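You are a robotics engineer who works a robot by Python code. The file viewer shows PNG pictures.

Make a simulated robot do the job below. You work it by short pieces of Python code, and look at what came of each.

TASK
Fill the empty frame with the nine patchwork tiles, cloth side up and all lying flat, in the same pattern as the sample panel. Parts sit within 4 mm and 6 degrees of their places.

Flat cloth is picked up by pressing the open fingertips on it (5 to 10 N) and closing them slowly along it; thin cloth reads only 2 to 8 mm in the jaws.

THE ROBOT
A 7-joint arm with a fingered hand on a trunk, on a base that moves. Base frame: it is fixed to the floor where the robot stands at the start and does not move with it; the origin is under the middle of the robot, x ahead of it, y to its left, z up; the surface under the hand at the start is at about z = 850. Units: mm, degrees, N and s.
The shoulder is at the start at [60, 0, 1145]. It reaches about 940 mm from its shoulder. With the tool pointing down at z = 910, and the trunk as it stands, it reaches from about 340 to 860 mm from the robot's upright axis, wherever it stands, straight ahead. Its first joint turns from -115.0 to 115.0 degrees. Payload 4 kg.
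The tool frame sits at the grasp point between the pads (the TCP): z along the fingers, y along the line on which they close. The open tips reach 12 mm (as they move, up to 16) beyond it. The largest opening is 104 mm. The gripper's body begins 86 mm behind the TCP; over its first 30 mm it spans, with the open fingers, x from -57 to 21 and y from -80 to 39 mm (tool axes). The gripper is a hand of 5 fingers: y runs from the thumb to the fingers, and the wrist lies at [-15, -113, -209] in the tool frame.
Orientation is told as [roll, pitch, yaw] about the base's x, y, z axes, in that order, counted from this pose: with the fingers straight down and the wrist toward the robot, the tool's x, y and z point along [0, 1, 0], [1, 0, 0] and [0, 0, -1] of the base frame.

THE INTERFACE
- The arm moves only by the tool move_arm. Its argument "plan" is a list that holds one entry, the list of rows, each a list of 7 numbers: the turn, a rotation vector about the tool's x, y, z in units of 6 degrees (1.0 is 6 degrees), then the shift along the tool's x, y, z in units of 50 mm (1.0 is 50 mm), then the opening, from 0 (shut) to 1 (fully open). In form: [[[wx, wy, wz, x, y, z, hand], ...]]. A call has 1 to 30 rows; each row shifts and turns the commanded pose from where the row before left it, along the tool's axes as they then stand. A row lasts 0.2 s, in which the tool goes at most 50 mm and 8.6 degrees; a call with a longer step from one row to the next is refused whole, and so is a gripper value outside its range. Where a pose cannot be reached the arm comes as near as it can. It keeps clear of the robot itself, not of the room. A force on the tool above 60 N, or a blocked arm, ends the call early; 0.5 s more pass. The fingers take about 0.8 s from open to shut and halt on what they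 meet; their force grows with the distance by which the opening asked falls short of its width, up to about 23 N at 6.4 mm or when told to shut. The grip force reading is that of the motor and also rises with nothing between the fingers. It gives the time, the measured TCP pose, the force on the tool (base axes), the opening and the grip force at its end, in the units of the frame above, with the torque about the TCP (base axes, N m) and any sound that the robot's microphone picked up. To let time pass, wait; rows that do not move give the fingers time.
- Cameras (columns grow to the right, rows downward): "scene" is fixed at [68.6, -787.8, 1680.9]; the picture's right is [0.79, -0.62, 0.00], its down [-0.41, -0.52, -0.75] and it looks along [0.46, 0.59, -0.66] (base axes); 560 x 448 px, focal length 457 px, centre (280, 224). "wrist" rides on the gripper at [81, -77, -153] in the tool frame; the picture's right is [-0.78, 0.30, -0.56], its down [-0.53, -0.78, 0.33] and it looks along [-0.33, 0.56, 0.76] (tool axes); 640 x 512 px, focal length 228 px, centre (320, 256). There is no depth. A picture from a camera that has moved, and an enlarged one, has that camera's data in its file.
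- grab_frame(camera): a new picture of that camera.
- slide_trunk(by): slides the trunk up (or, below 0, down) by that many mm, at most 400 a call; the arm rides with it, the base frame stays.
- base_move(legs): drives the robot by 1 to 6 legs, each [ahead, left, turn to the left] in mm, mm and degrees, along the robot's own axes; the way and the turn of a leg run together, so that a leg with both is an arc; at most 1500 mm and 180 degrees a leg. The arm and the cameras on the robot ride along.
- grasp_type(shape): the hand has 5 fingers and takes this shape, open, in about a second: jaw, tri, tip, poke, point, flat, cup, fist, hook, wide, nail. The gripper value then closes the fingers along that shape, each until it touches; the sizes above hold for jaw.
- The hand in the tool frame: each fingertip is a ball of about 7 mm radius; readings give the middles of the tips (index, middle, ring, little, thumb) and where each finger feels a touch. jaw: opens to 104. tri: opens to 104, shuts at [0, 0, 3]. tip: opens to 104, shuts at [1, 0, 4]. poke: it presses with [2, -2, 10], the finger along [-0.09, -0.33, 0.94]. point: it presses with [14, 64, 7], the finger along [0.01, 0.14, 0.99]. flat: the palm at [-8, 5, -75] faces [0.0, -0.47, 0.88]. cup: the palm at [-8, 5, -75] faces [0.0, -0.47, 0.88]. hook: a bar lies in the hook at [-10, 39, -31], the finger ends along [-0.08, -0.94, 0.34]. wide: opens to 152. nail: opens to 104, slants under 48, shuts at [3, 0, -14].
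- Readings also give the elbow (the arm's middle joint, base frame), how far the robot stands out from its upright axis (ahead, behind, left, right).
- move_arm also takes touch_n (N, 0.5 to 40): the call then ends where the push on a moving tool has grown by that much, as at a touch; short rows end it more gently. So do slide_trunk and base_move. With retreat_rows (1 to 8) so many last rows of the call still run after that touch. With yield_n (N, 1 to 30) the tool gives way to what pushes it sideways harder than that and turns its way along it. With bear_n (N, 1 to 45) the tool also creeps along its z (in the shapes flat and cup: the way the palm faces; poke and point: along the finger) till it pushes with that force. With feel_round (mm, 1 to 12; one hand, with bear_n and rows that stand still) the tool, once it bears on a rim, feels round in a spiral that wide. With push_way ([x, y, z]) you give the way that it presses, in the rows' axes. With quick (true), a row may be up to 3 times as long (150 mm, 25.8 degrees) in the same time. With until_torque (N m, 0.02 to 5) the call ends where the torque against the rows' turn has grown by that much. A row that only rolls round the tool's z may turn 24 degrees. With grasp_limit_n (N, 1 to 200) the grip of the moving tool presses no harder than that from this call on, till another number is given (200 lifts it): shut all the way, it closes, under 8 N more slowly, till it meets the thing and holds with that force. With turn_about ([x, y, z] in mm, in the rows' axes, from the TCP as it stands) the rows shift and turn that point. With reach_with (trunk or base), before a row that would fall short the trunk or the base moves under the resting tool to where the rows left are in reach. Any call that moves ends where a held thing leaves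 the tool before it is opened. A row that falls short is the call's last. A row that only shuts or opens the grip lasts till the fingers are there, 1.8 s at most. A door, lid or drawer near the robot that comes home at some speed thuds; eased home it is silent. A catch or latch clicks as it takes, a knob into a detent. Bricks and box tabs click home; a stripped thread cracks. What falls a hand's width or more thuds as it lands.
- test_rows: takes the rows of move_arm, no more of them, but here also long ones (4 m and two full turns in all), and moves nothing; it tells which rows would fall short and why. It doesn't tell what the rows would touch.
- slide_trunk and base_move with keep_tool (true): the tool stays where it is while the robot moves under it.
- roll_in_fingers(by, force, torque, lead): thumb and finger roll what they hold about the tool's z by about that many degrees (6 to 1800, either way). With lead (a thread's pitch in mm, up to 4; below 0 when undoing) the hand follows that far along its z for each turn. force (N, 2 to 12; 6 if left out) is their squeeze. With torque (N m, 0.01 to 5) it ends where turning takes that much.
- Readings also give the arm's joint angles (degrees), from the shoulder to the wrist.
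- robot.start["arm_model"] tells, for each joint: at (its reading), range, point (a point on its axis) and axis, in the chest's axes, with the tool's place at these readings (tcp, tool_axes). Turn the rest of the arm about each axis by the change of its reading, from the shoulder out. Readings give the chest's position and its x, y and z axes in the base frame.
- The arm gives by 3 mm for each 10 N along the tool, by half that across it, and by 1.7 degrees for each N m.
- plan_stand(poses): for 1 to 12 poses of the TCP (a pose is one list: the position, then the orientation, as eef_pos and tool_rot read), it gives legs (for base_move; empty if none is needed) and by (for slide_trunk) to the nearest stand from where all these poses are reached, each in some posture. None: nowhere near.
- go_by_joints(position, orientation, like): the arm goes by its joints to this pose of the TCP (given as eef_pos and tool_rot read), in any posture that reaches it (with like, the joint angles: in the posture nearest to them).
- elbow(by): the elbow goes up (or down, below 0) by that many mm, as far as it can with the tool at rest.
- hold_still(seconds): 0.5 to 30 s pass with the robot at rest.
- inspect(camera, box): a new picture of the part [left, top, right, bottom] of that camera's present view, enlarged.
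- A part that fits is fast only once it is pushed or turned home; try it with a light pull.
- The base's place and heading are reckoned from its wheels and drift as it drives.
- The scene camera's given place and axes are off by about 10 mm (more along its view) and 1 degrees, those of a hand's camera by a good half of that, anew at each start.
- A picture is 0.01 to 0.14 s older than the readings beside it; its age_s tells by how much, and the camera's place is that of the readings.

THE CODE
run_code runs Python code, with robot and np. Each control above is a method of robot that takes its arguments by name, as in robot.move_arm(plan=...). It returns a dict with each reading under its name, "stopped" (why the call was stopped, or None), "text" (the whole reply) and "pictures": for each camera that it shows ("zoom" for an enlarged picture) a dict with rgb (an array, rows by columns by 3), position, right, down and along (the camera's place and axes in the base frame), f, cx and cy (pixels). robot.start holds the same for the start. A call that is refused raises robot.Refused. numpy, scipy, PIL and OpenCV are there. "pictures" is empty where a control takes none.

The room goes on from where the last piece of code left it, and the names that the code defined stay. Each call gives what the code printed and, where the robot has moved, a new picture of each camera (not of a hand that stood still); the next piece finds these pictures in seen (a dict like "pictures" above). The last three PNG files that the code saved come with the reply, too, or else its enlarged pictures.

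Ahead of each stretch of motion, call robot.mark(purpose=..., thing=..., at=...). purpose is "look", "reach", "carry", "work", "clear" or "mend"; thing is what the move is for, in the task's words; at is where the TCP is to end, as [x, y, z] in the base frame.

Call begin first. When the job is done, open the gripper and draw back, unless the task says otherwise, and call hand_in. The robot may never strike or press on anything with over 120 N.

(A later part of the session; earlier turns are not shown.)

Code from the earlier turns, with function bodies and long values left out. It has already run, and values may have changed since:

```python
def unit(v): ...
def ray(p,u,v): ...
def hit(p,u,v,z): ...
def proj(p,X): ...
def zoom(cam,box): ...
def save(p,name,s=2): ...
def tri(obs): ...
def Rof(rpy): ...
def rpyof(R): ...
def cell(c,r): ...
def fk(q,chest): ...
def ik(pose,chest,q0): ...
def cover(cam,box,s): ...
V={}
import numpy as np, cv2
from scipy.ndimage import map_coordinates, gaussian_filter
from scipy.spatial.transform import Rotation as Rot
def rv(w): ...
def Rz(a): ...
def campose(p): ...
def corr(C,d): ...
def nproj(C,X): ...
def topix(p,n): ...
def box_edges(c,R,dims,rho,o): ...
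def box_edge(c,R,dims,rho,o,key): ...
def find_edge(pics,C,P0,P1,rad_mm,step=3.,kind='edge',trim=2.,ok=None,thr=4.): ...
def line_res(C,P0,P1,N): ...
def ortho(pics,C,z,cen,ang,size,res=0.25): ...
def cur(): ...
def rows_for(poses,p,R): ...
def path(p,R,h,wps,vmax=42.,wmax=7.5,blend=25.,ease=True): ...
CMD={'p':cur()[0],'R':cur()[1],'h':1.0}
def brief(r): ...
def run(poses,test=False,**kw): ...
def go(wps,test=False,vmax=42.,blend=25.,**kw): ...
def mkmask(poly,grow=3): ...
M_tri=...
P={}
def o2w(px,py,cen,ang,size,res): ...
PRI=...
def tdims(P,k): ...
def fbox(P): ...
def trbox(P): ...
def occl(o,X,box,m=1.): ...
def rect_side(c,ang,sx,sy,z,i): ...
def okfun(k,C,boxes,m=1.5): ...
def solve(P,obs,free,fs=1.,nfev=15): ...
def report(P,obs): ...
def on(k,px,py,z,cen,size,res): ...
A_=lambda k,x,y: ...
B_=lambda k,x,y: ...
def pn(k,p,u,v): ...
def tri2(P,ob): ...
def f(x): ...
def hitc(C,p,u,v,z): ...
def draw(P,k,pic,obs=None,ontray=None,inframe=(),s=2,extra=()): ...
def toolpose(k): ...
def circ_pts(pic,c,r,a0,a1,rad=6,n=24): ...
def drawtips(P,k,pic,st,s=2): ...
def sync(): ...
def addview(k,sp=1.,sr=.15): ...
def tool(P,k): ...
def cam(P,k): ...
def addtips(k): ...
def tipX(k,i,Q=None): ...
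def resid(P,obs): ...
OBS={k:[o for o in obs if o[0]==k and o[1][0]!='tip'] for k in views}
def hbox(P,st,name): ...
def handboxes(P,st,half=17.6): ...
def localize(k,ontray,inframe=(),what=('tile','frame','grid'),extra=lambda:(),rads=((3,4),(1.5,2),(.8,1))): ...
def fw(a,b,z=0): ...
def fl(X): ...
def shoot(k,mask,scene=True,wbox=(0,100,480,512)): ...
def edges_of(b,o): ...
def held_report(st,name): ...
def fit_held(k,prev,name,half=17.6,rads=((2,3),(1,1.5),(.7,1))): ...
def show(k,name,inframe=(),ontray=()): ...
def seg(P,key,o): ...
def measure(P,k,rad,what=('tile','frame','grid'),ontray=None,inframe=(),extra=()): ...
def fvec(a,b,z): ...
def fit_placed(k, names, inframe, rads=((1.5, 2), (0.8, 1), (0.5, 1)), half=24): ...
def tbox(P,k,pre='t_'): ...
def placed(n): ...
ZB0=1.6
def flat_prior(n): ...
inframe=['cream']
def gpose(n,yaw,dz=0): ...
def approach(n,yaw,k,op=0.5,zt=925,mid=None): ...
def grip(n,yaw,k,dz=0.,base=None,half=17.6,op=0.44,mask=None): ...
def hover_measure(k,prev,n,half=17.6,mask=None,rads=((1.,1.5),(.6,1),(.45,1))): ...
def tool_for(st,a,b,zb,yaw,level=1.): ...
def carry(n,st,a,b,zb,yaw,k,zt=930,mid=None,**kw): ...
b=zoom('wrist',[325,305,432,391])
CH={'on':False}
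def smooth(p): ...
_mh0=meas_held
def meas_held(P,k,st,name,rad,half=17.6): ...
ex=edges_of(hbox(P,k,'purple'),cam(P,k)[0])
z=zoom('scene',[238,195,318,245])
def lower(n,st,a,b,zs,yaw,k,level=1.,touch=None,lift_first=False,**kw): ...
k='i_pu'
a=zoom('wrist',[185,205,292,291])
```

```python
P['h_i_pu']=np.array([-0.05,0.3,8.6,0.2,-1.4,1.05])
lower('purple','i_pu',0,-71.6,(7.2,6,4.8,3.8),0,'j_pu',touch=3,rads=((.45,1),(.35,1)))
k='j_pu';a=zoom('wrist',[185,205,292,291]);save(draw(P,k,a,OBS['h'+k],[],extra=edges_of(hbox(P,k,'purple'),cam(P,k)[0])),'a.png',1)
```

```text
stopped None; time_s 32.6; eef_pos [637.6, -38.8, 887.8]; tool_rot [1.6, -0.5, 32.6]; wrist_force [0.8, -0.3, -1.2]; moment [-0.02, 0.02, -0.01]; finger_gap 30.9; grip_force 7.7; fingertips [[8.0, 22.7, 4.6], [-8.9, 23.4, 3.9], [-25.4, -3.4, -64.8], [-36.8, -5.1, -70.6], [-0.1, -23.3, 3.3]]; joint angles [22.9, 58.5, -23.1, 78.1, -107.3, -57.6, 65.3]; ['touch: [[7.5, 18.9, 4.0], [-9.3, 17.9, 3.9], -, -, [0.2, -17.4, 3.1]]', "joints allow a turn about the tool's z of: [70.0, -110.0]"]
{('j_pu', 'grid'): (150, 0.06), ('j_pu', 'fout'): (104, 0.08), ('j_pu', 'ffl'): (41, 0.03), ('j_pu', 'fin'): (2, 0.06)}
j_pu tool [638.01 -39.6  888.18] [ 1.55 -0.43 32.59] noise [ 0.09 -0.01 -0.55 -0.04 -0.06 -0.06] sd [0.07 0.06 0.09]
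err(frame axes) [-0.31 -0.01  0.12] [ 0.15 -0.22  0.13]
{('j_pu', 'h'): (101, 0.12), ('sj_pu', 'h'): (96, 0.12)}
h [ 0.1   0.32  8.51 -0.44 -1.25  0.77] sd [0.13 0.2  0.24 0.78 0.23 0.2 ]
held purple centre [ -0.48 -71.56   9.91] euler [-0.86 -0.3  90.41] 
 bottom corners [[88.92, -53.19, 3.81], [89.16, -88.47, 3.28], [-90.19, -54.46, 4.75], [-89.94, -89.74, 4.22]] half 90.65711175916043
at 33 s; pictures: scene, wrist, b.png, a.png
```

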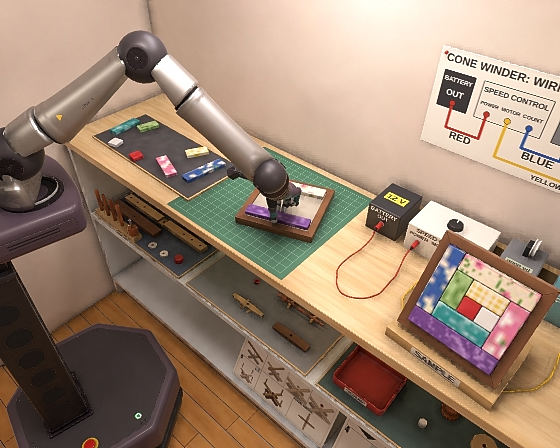

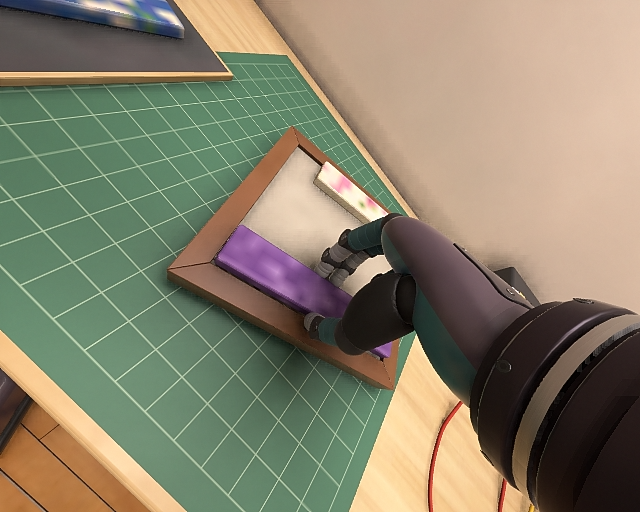

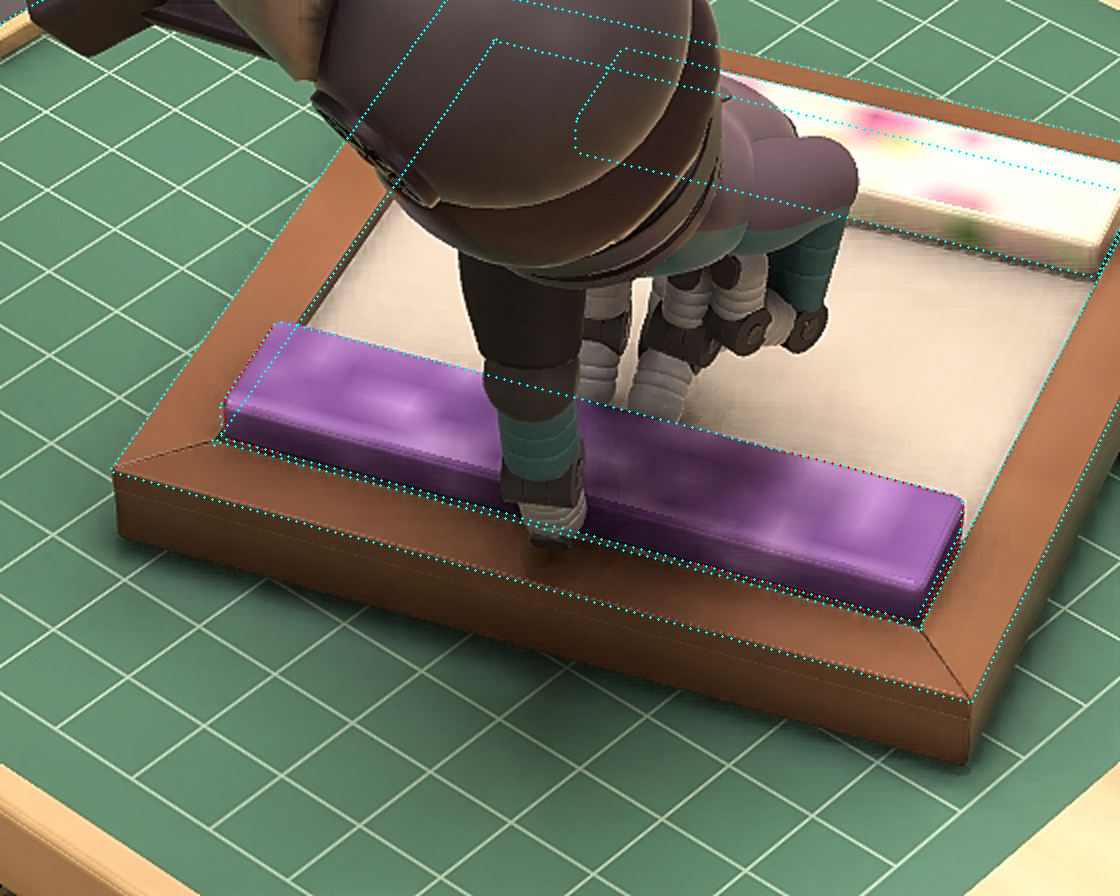

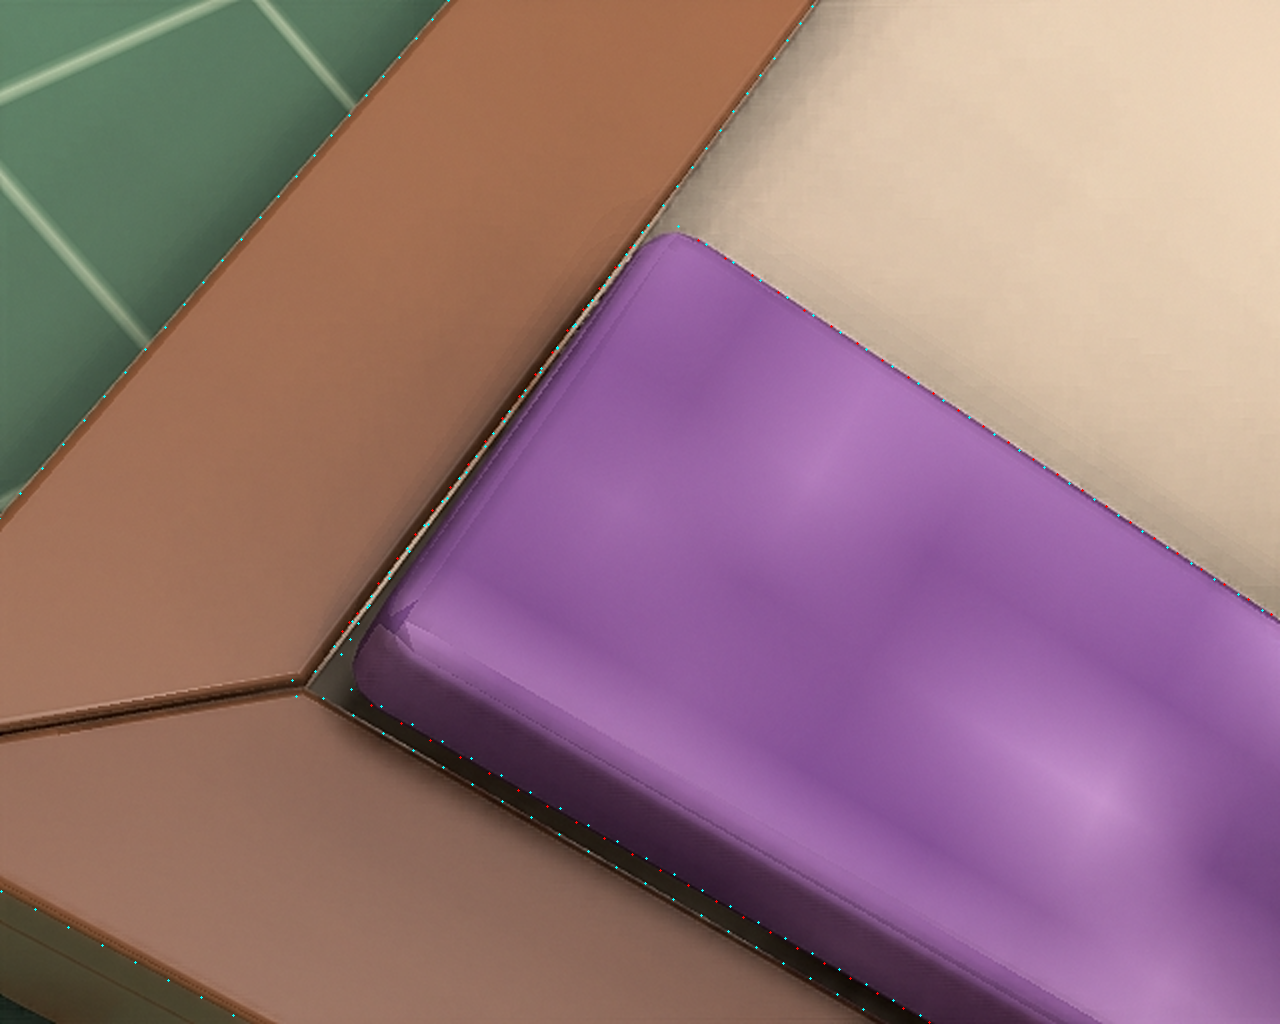

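```python
def release(n,q,R,k,op0=0.36,op=0.42,up=35):
    robot.mark(purpose='carry',thing=n+' tile',at=q.tolist())
    run([(q,R,0),(q,R,0)])
    robot.mark(purpose='clear',thing=n+' tile',at=(q+[0,0,up]).tolist())
    run([(q,R,op0),(q,R,op),(q+[0,0,8],R,op+.02),(q+[0,0,up-10],R,op+.04),(q+[0,0,up],R,op+.04)])
    shoot(k,M_tri,wbox=(0,60,480,512))
def after(n,k,a,b,ang,half=24,free6=True):
    P['f_'+n]=np.array([*fw(a,b)[:2],P['frame'][2]+ang,ZB0,0,0])
    if n not in inframe: inframe.append(n)
    p,R=localize(k,[],inframe=inframe,what=('frame','grid'));print('err',fl(p)-fl(CMD['p']))
    CMD['p'],CMD['R']=p,R
    PRI.pop('f_'+n,None);fit_placed(k,[n],inframe,half=half)
    flat_prior(n);fit_placed(k,[n],inframe,rads=((.6,1),),half=half)
    show(k,None,inframe)
q=CMD['p']+fvec(0.2,-1.1,-0.8);R=Rz(-0.3)@CMD['R']
release('purple',q,R,'r_pu')
after('purple','r_pu',-0.1,-72.5,90)
```

```text
stopped None; time_s 33.2; eef_pos [636.5, -39.6, 887.9]; tool_rot [1.6, -0.5, 32.6]; wrist_force [-0.2, -0.8, -0.7]; moment [-0.03, 0.01, 0.0]; finger_gap 30.9; grip_force 8.0; fingertips [[8.0, 22.7, 4.6], [-8.9, 23.4, 3.9], [-25.4, -3.4, -64.8], [-36.8, -5.1, -70.6], [-0.1, -23.3, 3.3]]; joint angles [22.9, 58.6, -23.0, 78.1, -107.3, -57.5, 65.2]; ['touch: [[8.2, 17.8, 4.1], [-9.5, 17.7, 4.0], -, -, [-0.5, -18.6, 3.6]]', "joints allow a turn about the tool's z of: [70.0, -280.0]"]
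stopped None; time_s 35.4; eef_pos [635.9, -40.0, 921.9]; tool_rot [1.6, -0.5, 32.6]; wrist_force [0.6, -0.2, -0.6]; moment [0.02, 0.02, 0.01]; finger_gap 47.1; grip_force 0.0; fingertips [[9.0, 31.3, 3.5], [-9.1, 30.2, 4.0], [-24.3, -6.9, -55.0], [-35.2, -8.3, -62.0], [-0.2, -32.4, 2.5]]; joint angles [21.9, 54.9, -24.8, 78.8, -109.2, -59.7, 68.1]; ["joints allow a turn about the tool's z of: [70.0, -100.0]"]
{('r_pu', 'grid'): (161, 0.06), ('r_pu', 'fout'): (96, 0.08), ('r_pu', 'ffl'): (42, 0.04)}
r_pu tool [636.59 -40.36 921.78] [ 1.5  -0.43 32.59] noise [ 0.46 -0.04 -0.48  0.06 -0.09  0.07] sd [0.08 0.08 0.1 ]
err [-0.3  -0.51 -0.6 ]
{('r_pu', 'f_'): (62, 0.06), ('sr_pu', 'f_'): (47, 0.08)}
purple centre [  0.3  -72.21] ang 0.30 a[-89.37 89.92] b[-89.92 -53.74] corners [[89.7, -53.7, 1.3], [89.9, -89.0, -0.9], [-89.4, -54.7, 2.0], [-89.2, -89.9, -0.2]] sd [0.3  0.3  0.33 0.64 3.14 0.45]
{('r_pu', 'f_'): (63, 0.08), ('sr_pu', 'f_'): (43, 0.06)}
purple centre [  0.5  -72.57] ang 0.10 a[-89.08 90.09] b[-90.37 -54.76] corners [[90.0, -54.8, 1.6], [90.1, -90.0, 1.6], [-89.1, -55.1, 1.5], [-89.0, -90.4, 1.5]] sd [0.17 0.16 0.19 0.19 0.15 0.1 ]
at 35 s; pictures: scene, wrist, a.png, b.png
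```

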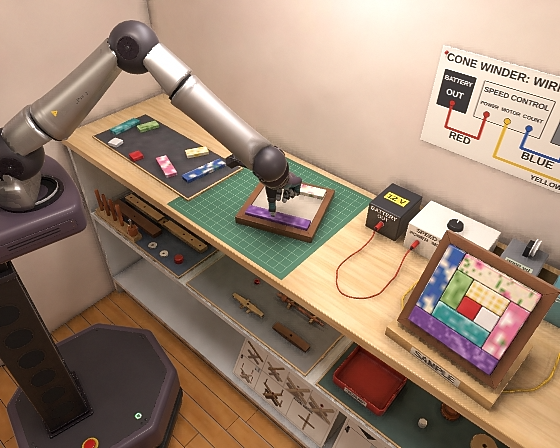

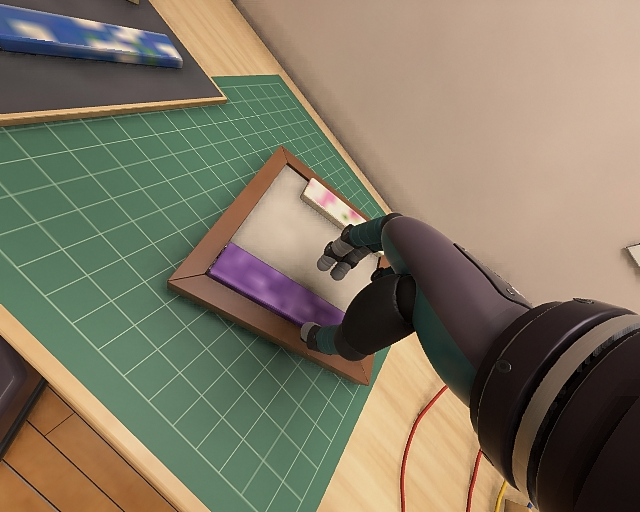

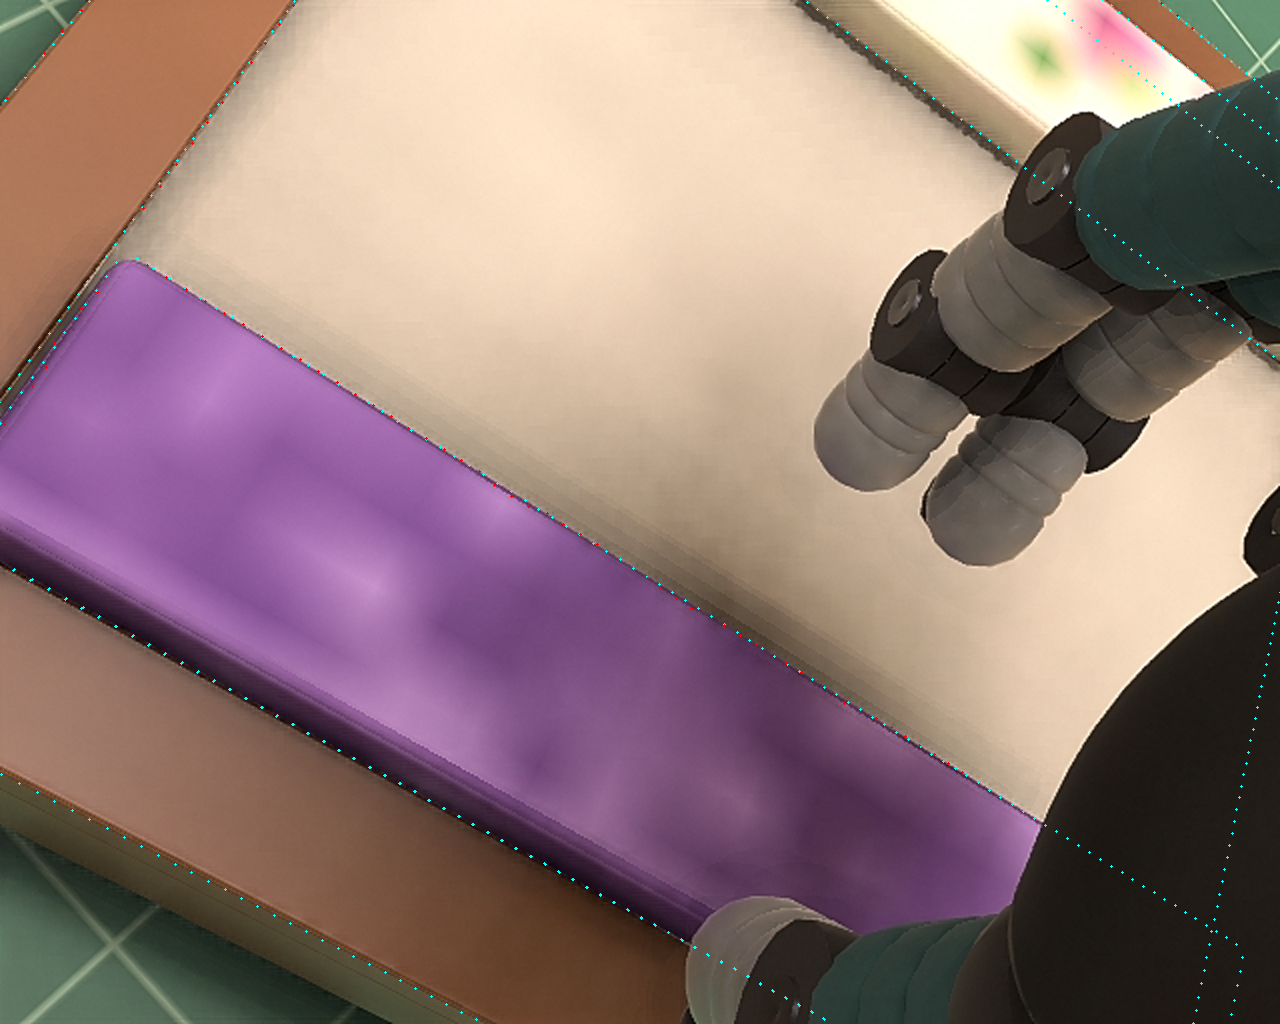

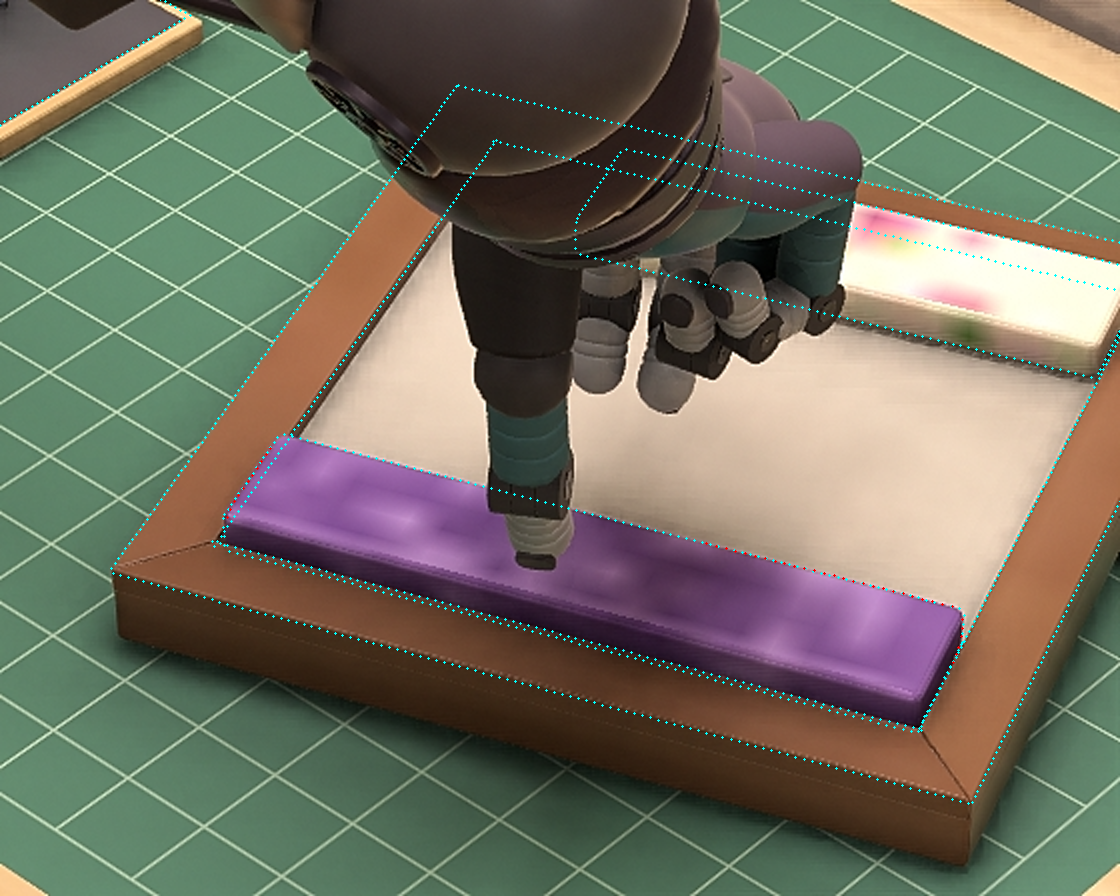

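```python
approach('pink',-9,'a_pk')
```

```text
every row is in reach
stopped None; time_s 39.1; eef_pos [516.2, 375.1, 876.4]; tool_rot [-0.3, 0.0, -9.2]; wrist_force [0.1, 0.4, 0.8]; moment [-0.04, -0.02, 0.03]; finger_gap 50.2; grip_force 0.1; fingertips [[8.7, 32.5, 3.8], [-8.6, 33.0, 3.6], [-24.3, -6.9, -55.0], [-35.2, -8.3, -62.0], [0.1, -33.0, 2.7]]; joint angles [-66.1, 47.6, -39.9, 123.3, 1.1, -8.1, 50.8]; ["joints allow a turn about the tool's z of: [180.0, -360.0]"]
{('a_pk', 't_'): (155, 0.05), ('a_pk', 'grid'): (50, 0.03)}
a_pk tool [516.71 375.93 876.32] [-0.38  0.05 -9.17] noise [ 0.28  1.05 -1.54  0.05  0.   -0.02] sd [0.07 0.07 0.18]
err [ 1.12 -0.35 -1.58] [-0.38  0.05 -0.05]
at 39 s; pictures: scene, wrist, a.png
```

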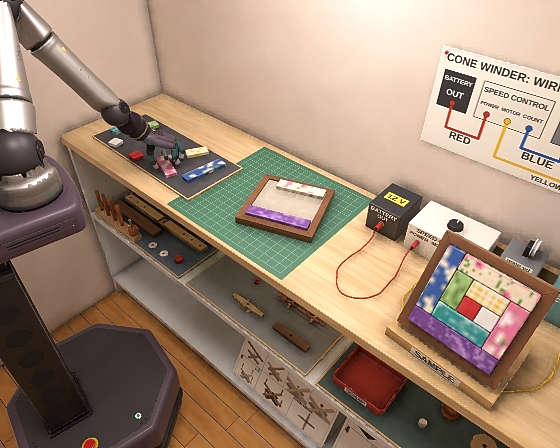

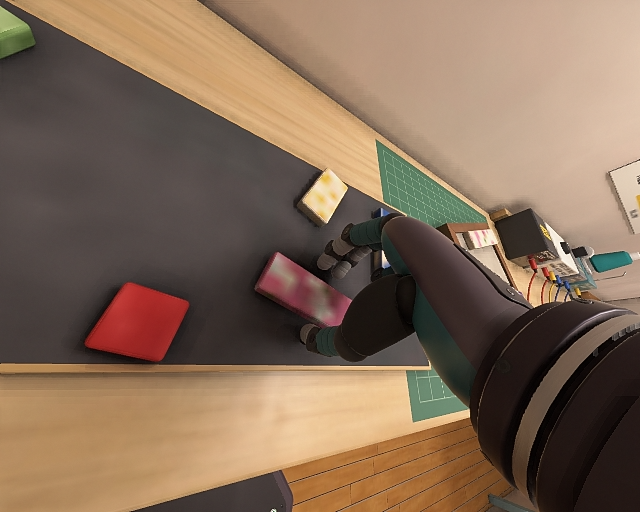

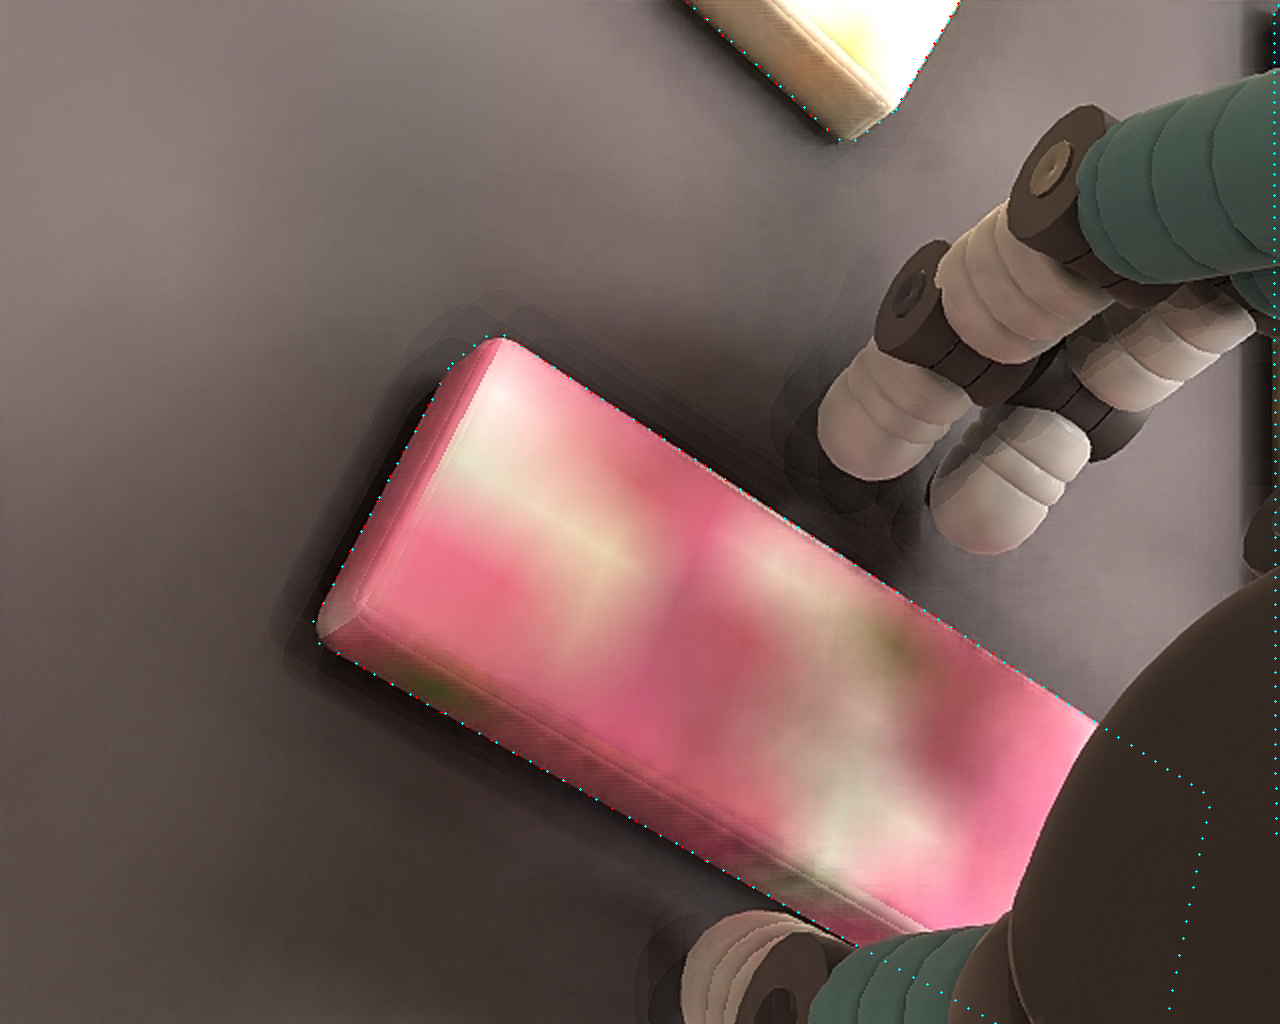

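```python
V['sF1']=[zoom('scene',[232,168,337,252])]
def refit(names,ks,rads=((.8,1),(.6,1))):
    for rad,fs in rads:
        o=[]
        for kk in ks:
            C=cam(P,kk);f=P['frame']
            rails=[(fw(a*(f[3]+f[4])/4,b*(f[3]+f[4])/4,f[5]-3),Rz(f[2]),np.array([(f[4]-f[3])/2 if b else f[4],(f[4]-f[3])/2 if a else f[4],6])) for a,b in((1,0),(-1,0),(0,1),(0,-1))]
            for n in names:
                b=tbox(P,n,'f_');oc=rails+[tbox(P,m,'f_') for m in inframe if m!=n]
                for e in box_edges(*b,P['tile'][3],C[0]):
                    N=find_edge(V[kk],C,*seg(P,('f_',n,e),C[0]),rad,ok=okfun(kk,C,oc,0.),step=2.5,trim=1.5)
                    if len(N)>=2:o.append((kk,('f_',n,e),N))
        SD=solve(P,o,['f_'+n for n in names],fs)
    report(P,o)
    for n in names: print(n,placed(n))
    return o
o=refit(['cream','purple'],['sF1','r1','r_pu'])
save(draw(P,'sF1',V['sF1'][0],o,[],inframe),'c.png',1)
grip('pink',-9,'g_pk')
```

```text
{('sF1', 'f_'): (206, 0.05), ('r1', 'f_'): (96, 0.07), ('r_pu', 'f_'): (118, 0.05)}
cream centre [17.89 72.04] ang 0.40 a[-53.81 89.58] b[53.90 90.18] corners [[89.3, 90.2, 1.6], [89.6, 54.9, 1.7], [-53.8, 89.2, 1.7], [-53.6, 53.9, 1.7]]
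purple centre [  0.28 -72.44] ang 0.14 a[-89.32 89.87] b[-90.31 -54.57] corners [[89.8, -54.6, 1.5], [89.9, -89.9, 1.5], [-89.3, -55.0, 1.5], [-89.2, -90.3, 1.5]]
stopped None; time_s 41.8; eef_pos [515.6, 377.3, 872.4]; tool_rot [-0.1, -0.2, -9.2]; wrist_force [-0.2, 0.1, 0.0]; moment [0.0, -0.02, -0.02]; finger_gap 31.5; grip_force 7.7; fingertips [[8.9, 23.2, 4.3], [-8.0, 23.1, 3.9], [-24.5, -7.0, -63.1], [-35.8, -7.5, -67.5], [0.1, -25.3, 2.5]]; joint angles [-66.0, 48.2, -39.6, 123.5, 1.4, -9.2, 51.1]; ['mean force: [-0.06, 0.21, -0.07]', 'touch: [[9.2, 18.1, 4.3], [-7.4, 17.8, 3.5], -, -, [-0.1, -17.9, 1.9]]', "joints allow a turn about the tool's z of: [180.0, -360.0]"]
{('g_pk', 't_'): (103, 0.07), ('g_pk', 'grid'): (52, 0.03)}
g_pk tool [516.22 376.35 872.84] [ 0.03 -0.19 -9.16] noise [ 0.    0.45  0.1  -0.13 -0.06  0.02] sd [0.08 0.07 0.22]
err [ 0.63  0.07 -0.06] [ 0.03 -0.19 -0.03]
{('g_pk', 'h'): (58, 0.12), ('sg_pk', 'h'): (57, 0.28)}
h [-0.4  -0.01  7.65 -1.43  0.98 -0.66] sd [0.18 0.22 0.45 1.27 0.65 0.32]
tile [516.17 375.96 865.19] [-1.62 -0.99 81.52]
at 42 s; pictures: scene, wrist, c.png, a.png, b.png
```

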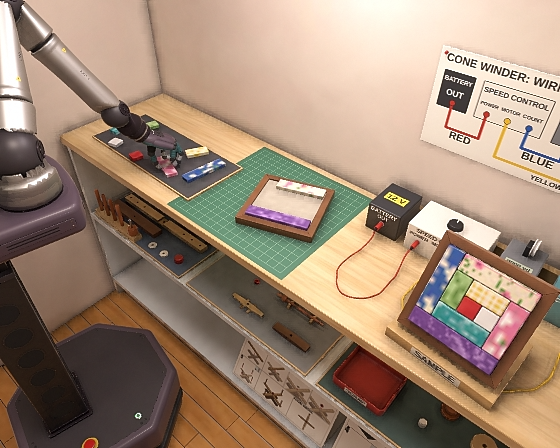

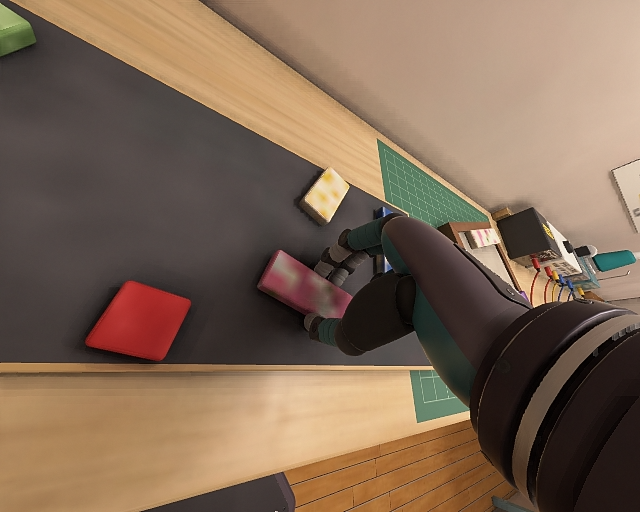

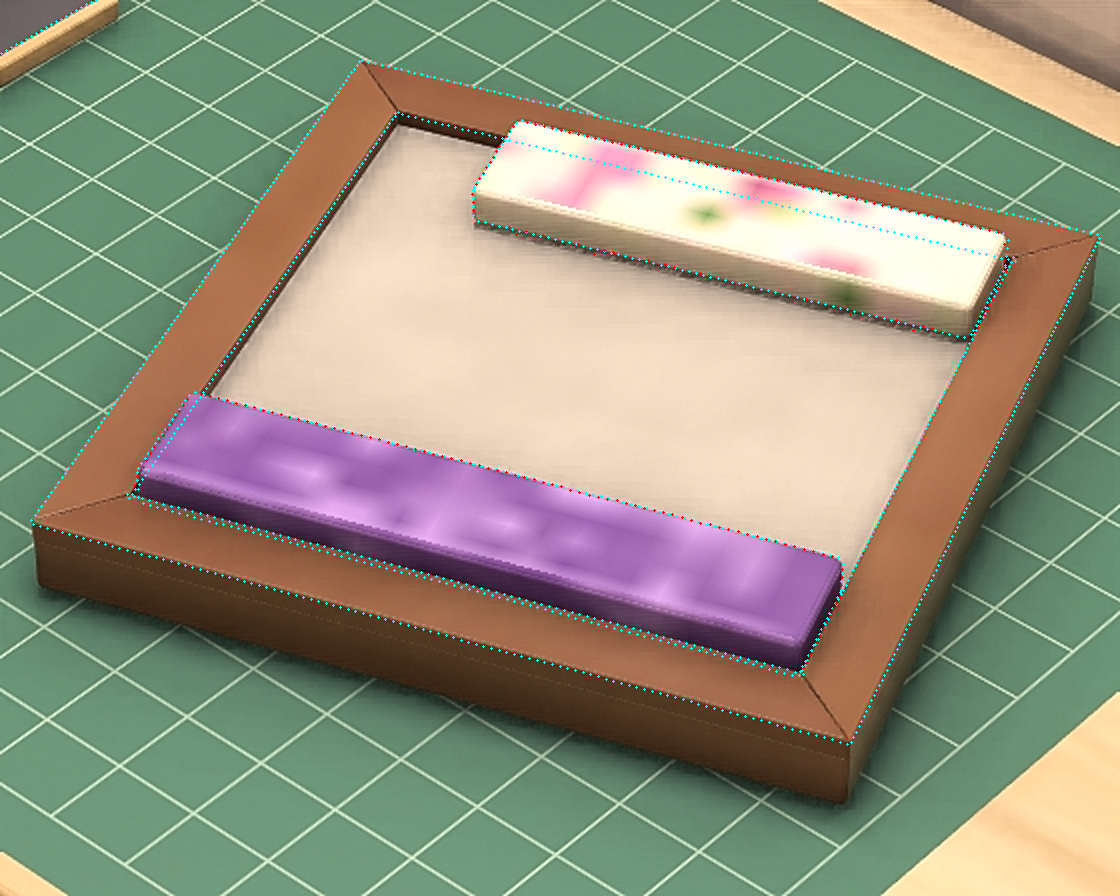

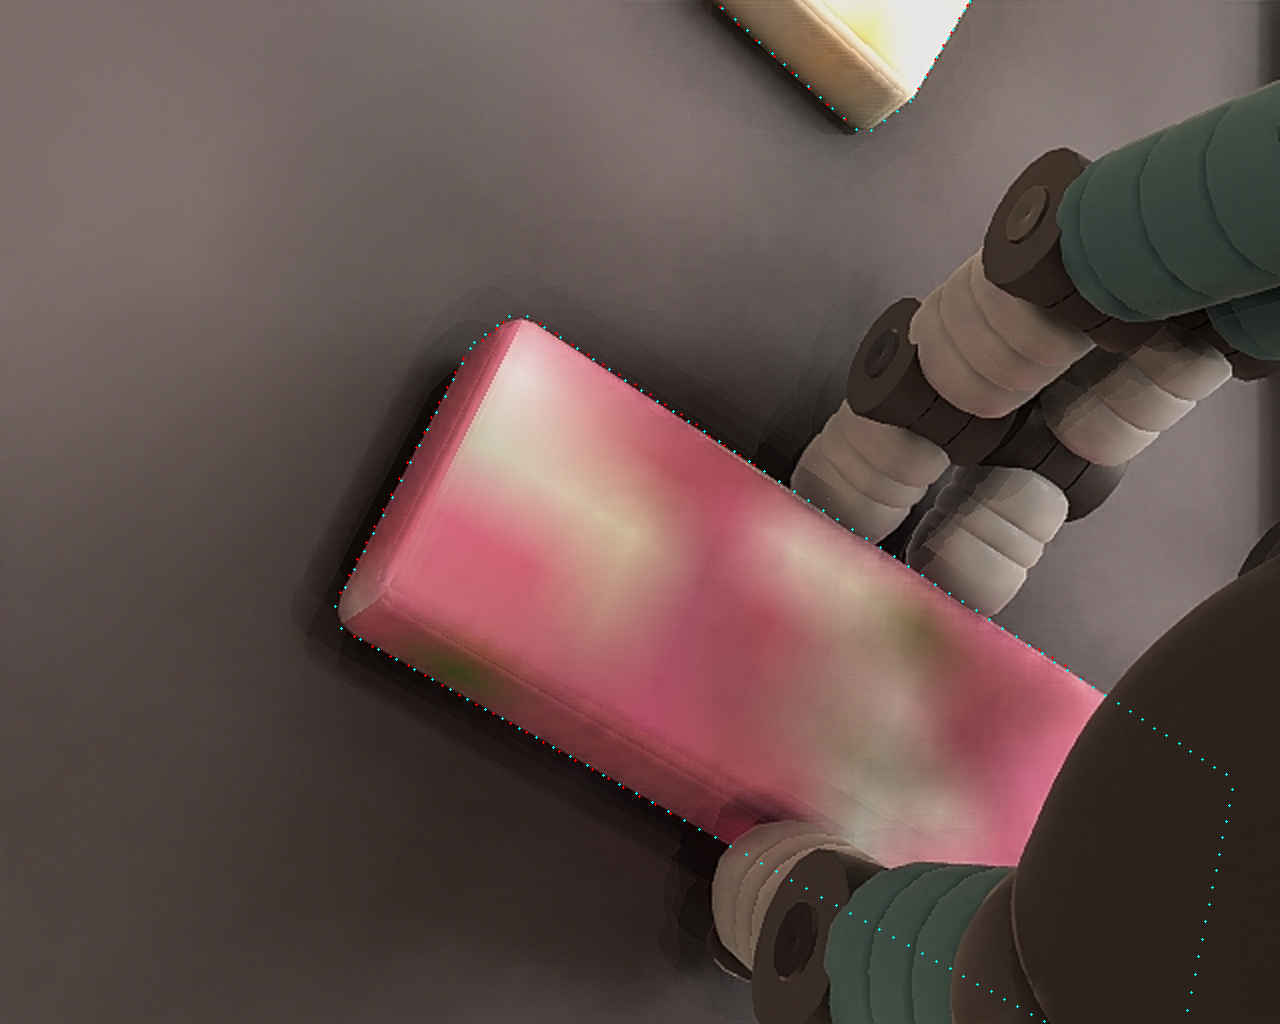

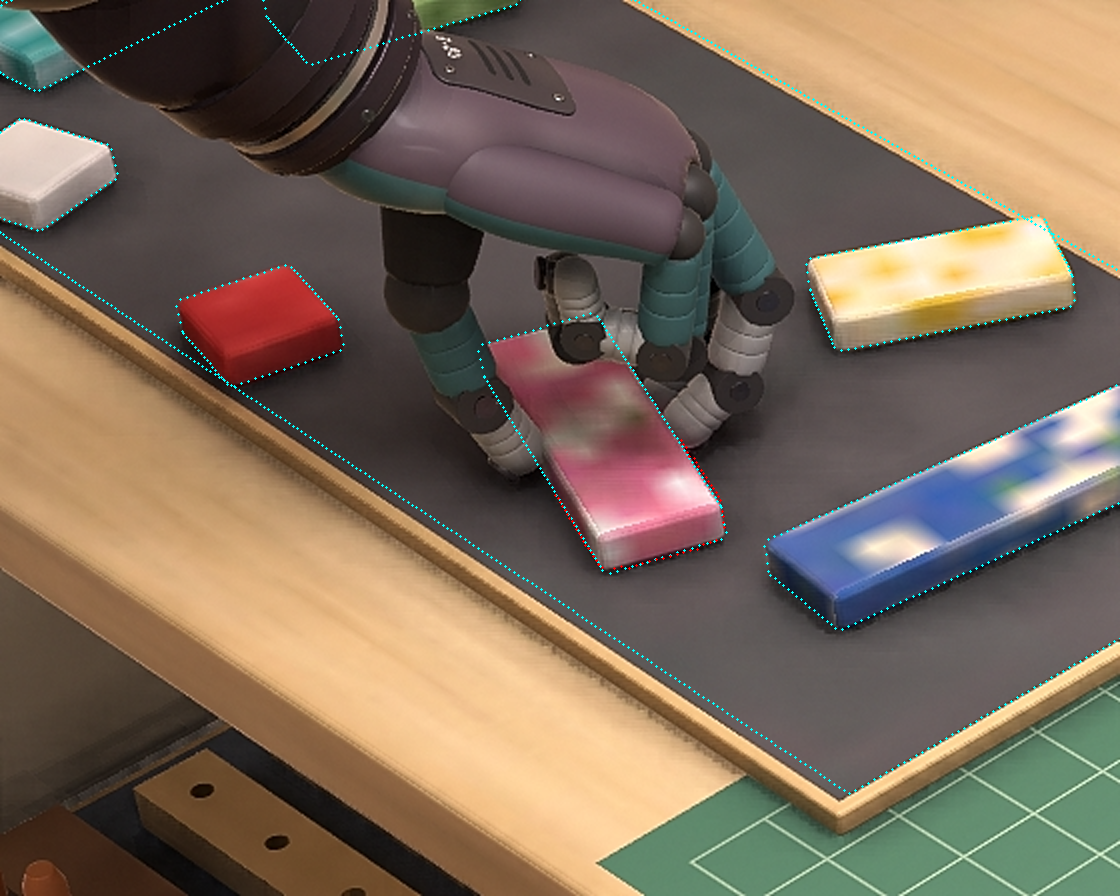

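```python
meas_held=_mh0
P['h_g_pk']=np.array([-.4,-.2,7.65,0,0,-.6]);fit_held('g_pk','g_pk','pink',rads=((1,1.5),(.6,1)))
c,Rt,_=hbox(P,'g_pk','pink');print('tile',c,Rot.from_matrix(Rt).as_euler('xyz',degrees=True))
carry('pink','g_pk',71.3,0.05,20,-90,'h_pk',zt=932)
```

```text
{('g_pk', 'h'): (58, 0.04), ('sg_pk', 'h'): (50, 0.08)}
h [-0.65  0.05  7.63 -0.11 -0.42 -0.12] sd [0.16 0.21 0.43 1.11 0.59 0.3 ]
tile [516.19 375.71 865.21] [-0.29  0.39 80.96]
every row is in reach
stopped None; time_s 45.9; eef_pos [734.9, -63.8, 902.8]; tool_rot [0.3, 0.1, -58.7]; wrist_force [0.3, 0.0, -1.1]; moment [0.03, -0.01, -0.02]; finger_gap 31.3; grip_force 8.0; fingertips [[8.9, 23.2, 4.3], [-8.0, 23.1, 3.9], [-25.3, -4.5, -64.4], [-37.0, -5.5, -71.7], [-0.9, -23.4, 2.6]]; joint angles [2.2, 61.8, -29.6, 70.3, -0.8, 24.3, 48.4]; ['touch: [[9.3, 17.3, 3.3], [-7.9, 17.8, 4.5], -, -, [0.5, -18.0, 2.9]]', "joints allow a turn about the tool's z of: [70.0, -120.0]"]
{('h_pk', 'grid'): (50, 0.04), ('h_pk', 'fout'): (99, 0.15), ('h_pk', 'ffl'): (6, 0.47)}
h_pk tool [735.6  -62.9  903.38] [  0.19   0.2  -58.75] noise [ 1.5   0.46  0.29 -0.02  0.06  0.03] sd [0.11 0.1  0.11]
err(frame axes) [-0.65 -1.46  0.08] [-0.02  0.15 -0.04]
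{('h_pk', 'h'): (58, 0.07), ('sh_pk', 'h'): (55, 0.05)}
h [-0.32  0.33  7.75  0.3   0.19 -0.18] sd [0.16 0.19 0.37 1.15 0.58 0.29]
held pink centre [70.91 -1.09 25.87] euler [ 0.5  -0.38  0.02] 
 bottom corners [[88.52, -54.65, 19.46], [53.23, -54.66, 19.77], [88.48, 52.55, 20.17], [53.19, 52.54, 20.48]] half 90.65711175916043
at 46 s; pictures: scene, wrist, a.png, b.png
```

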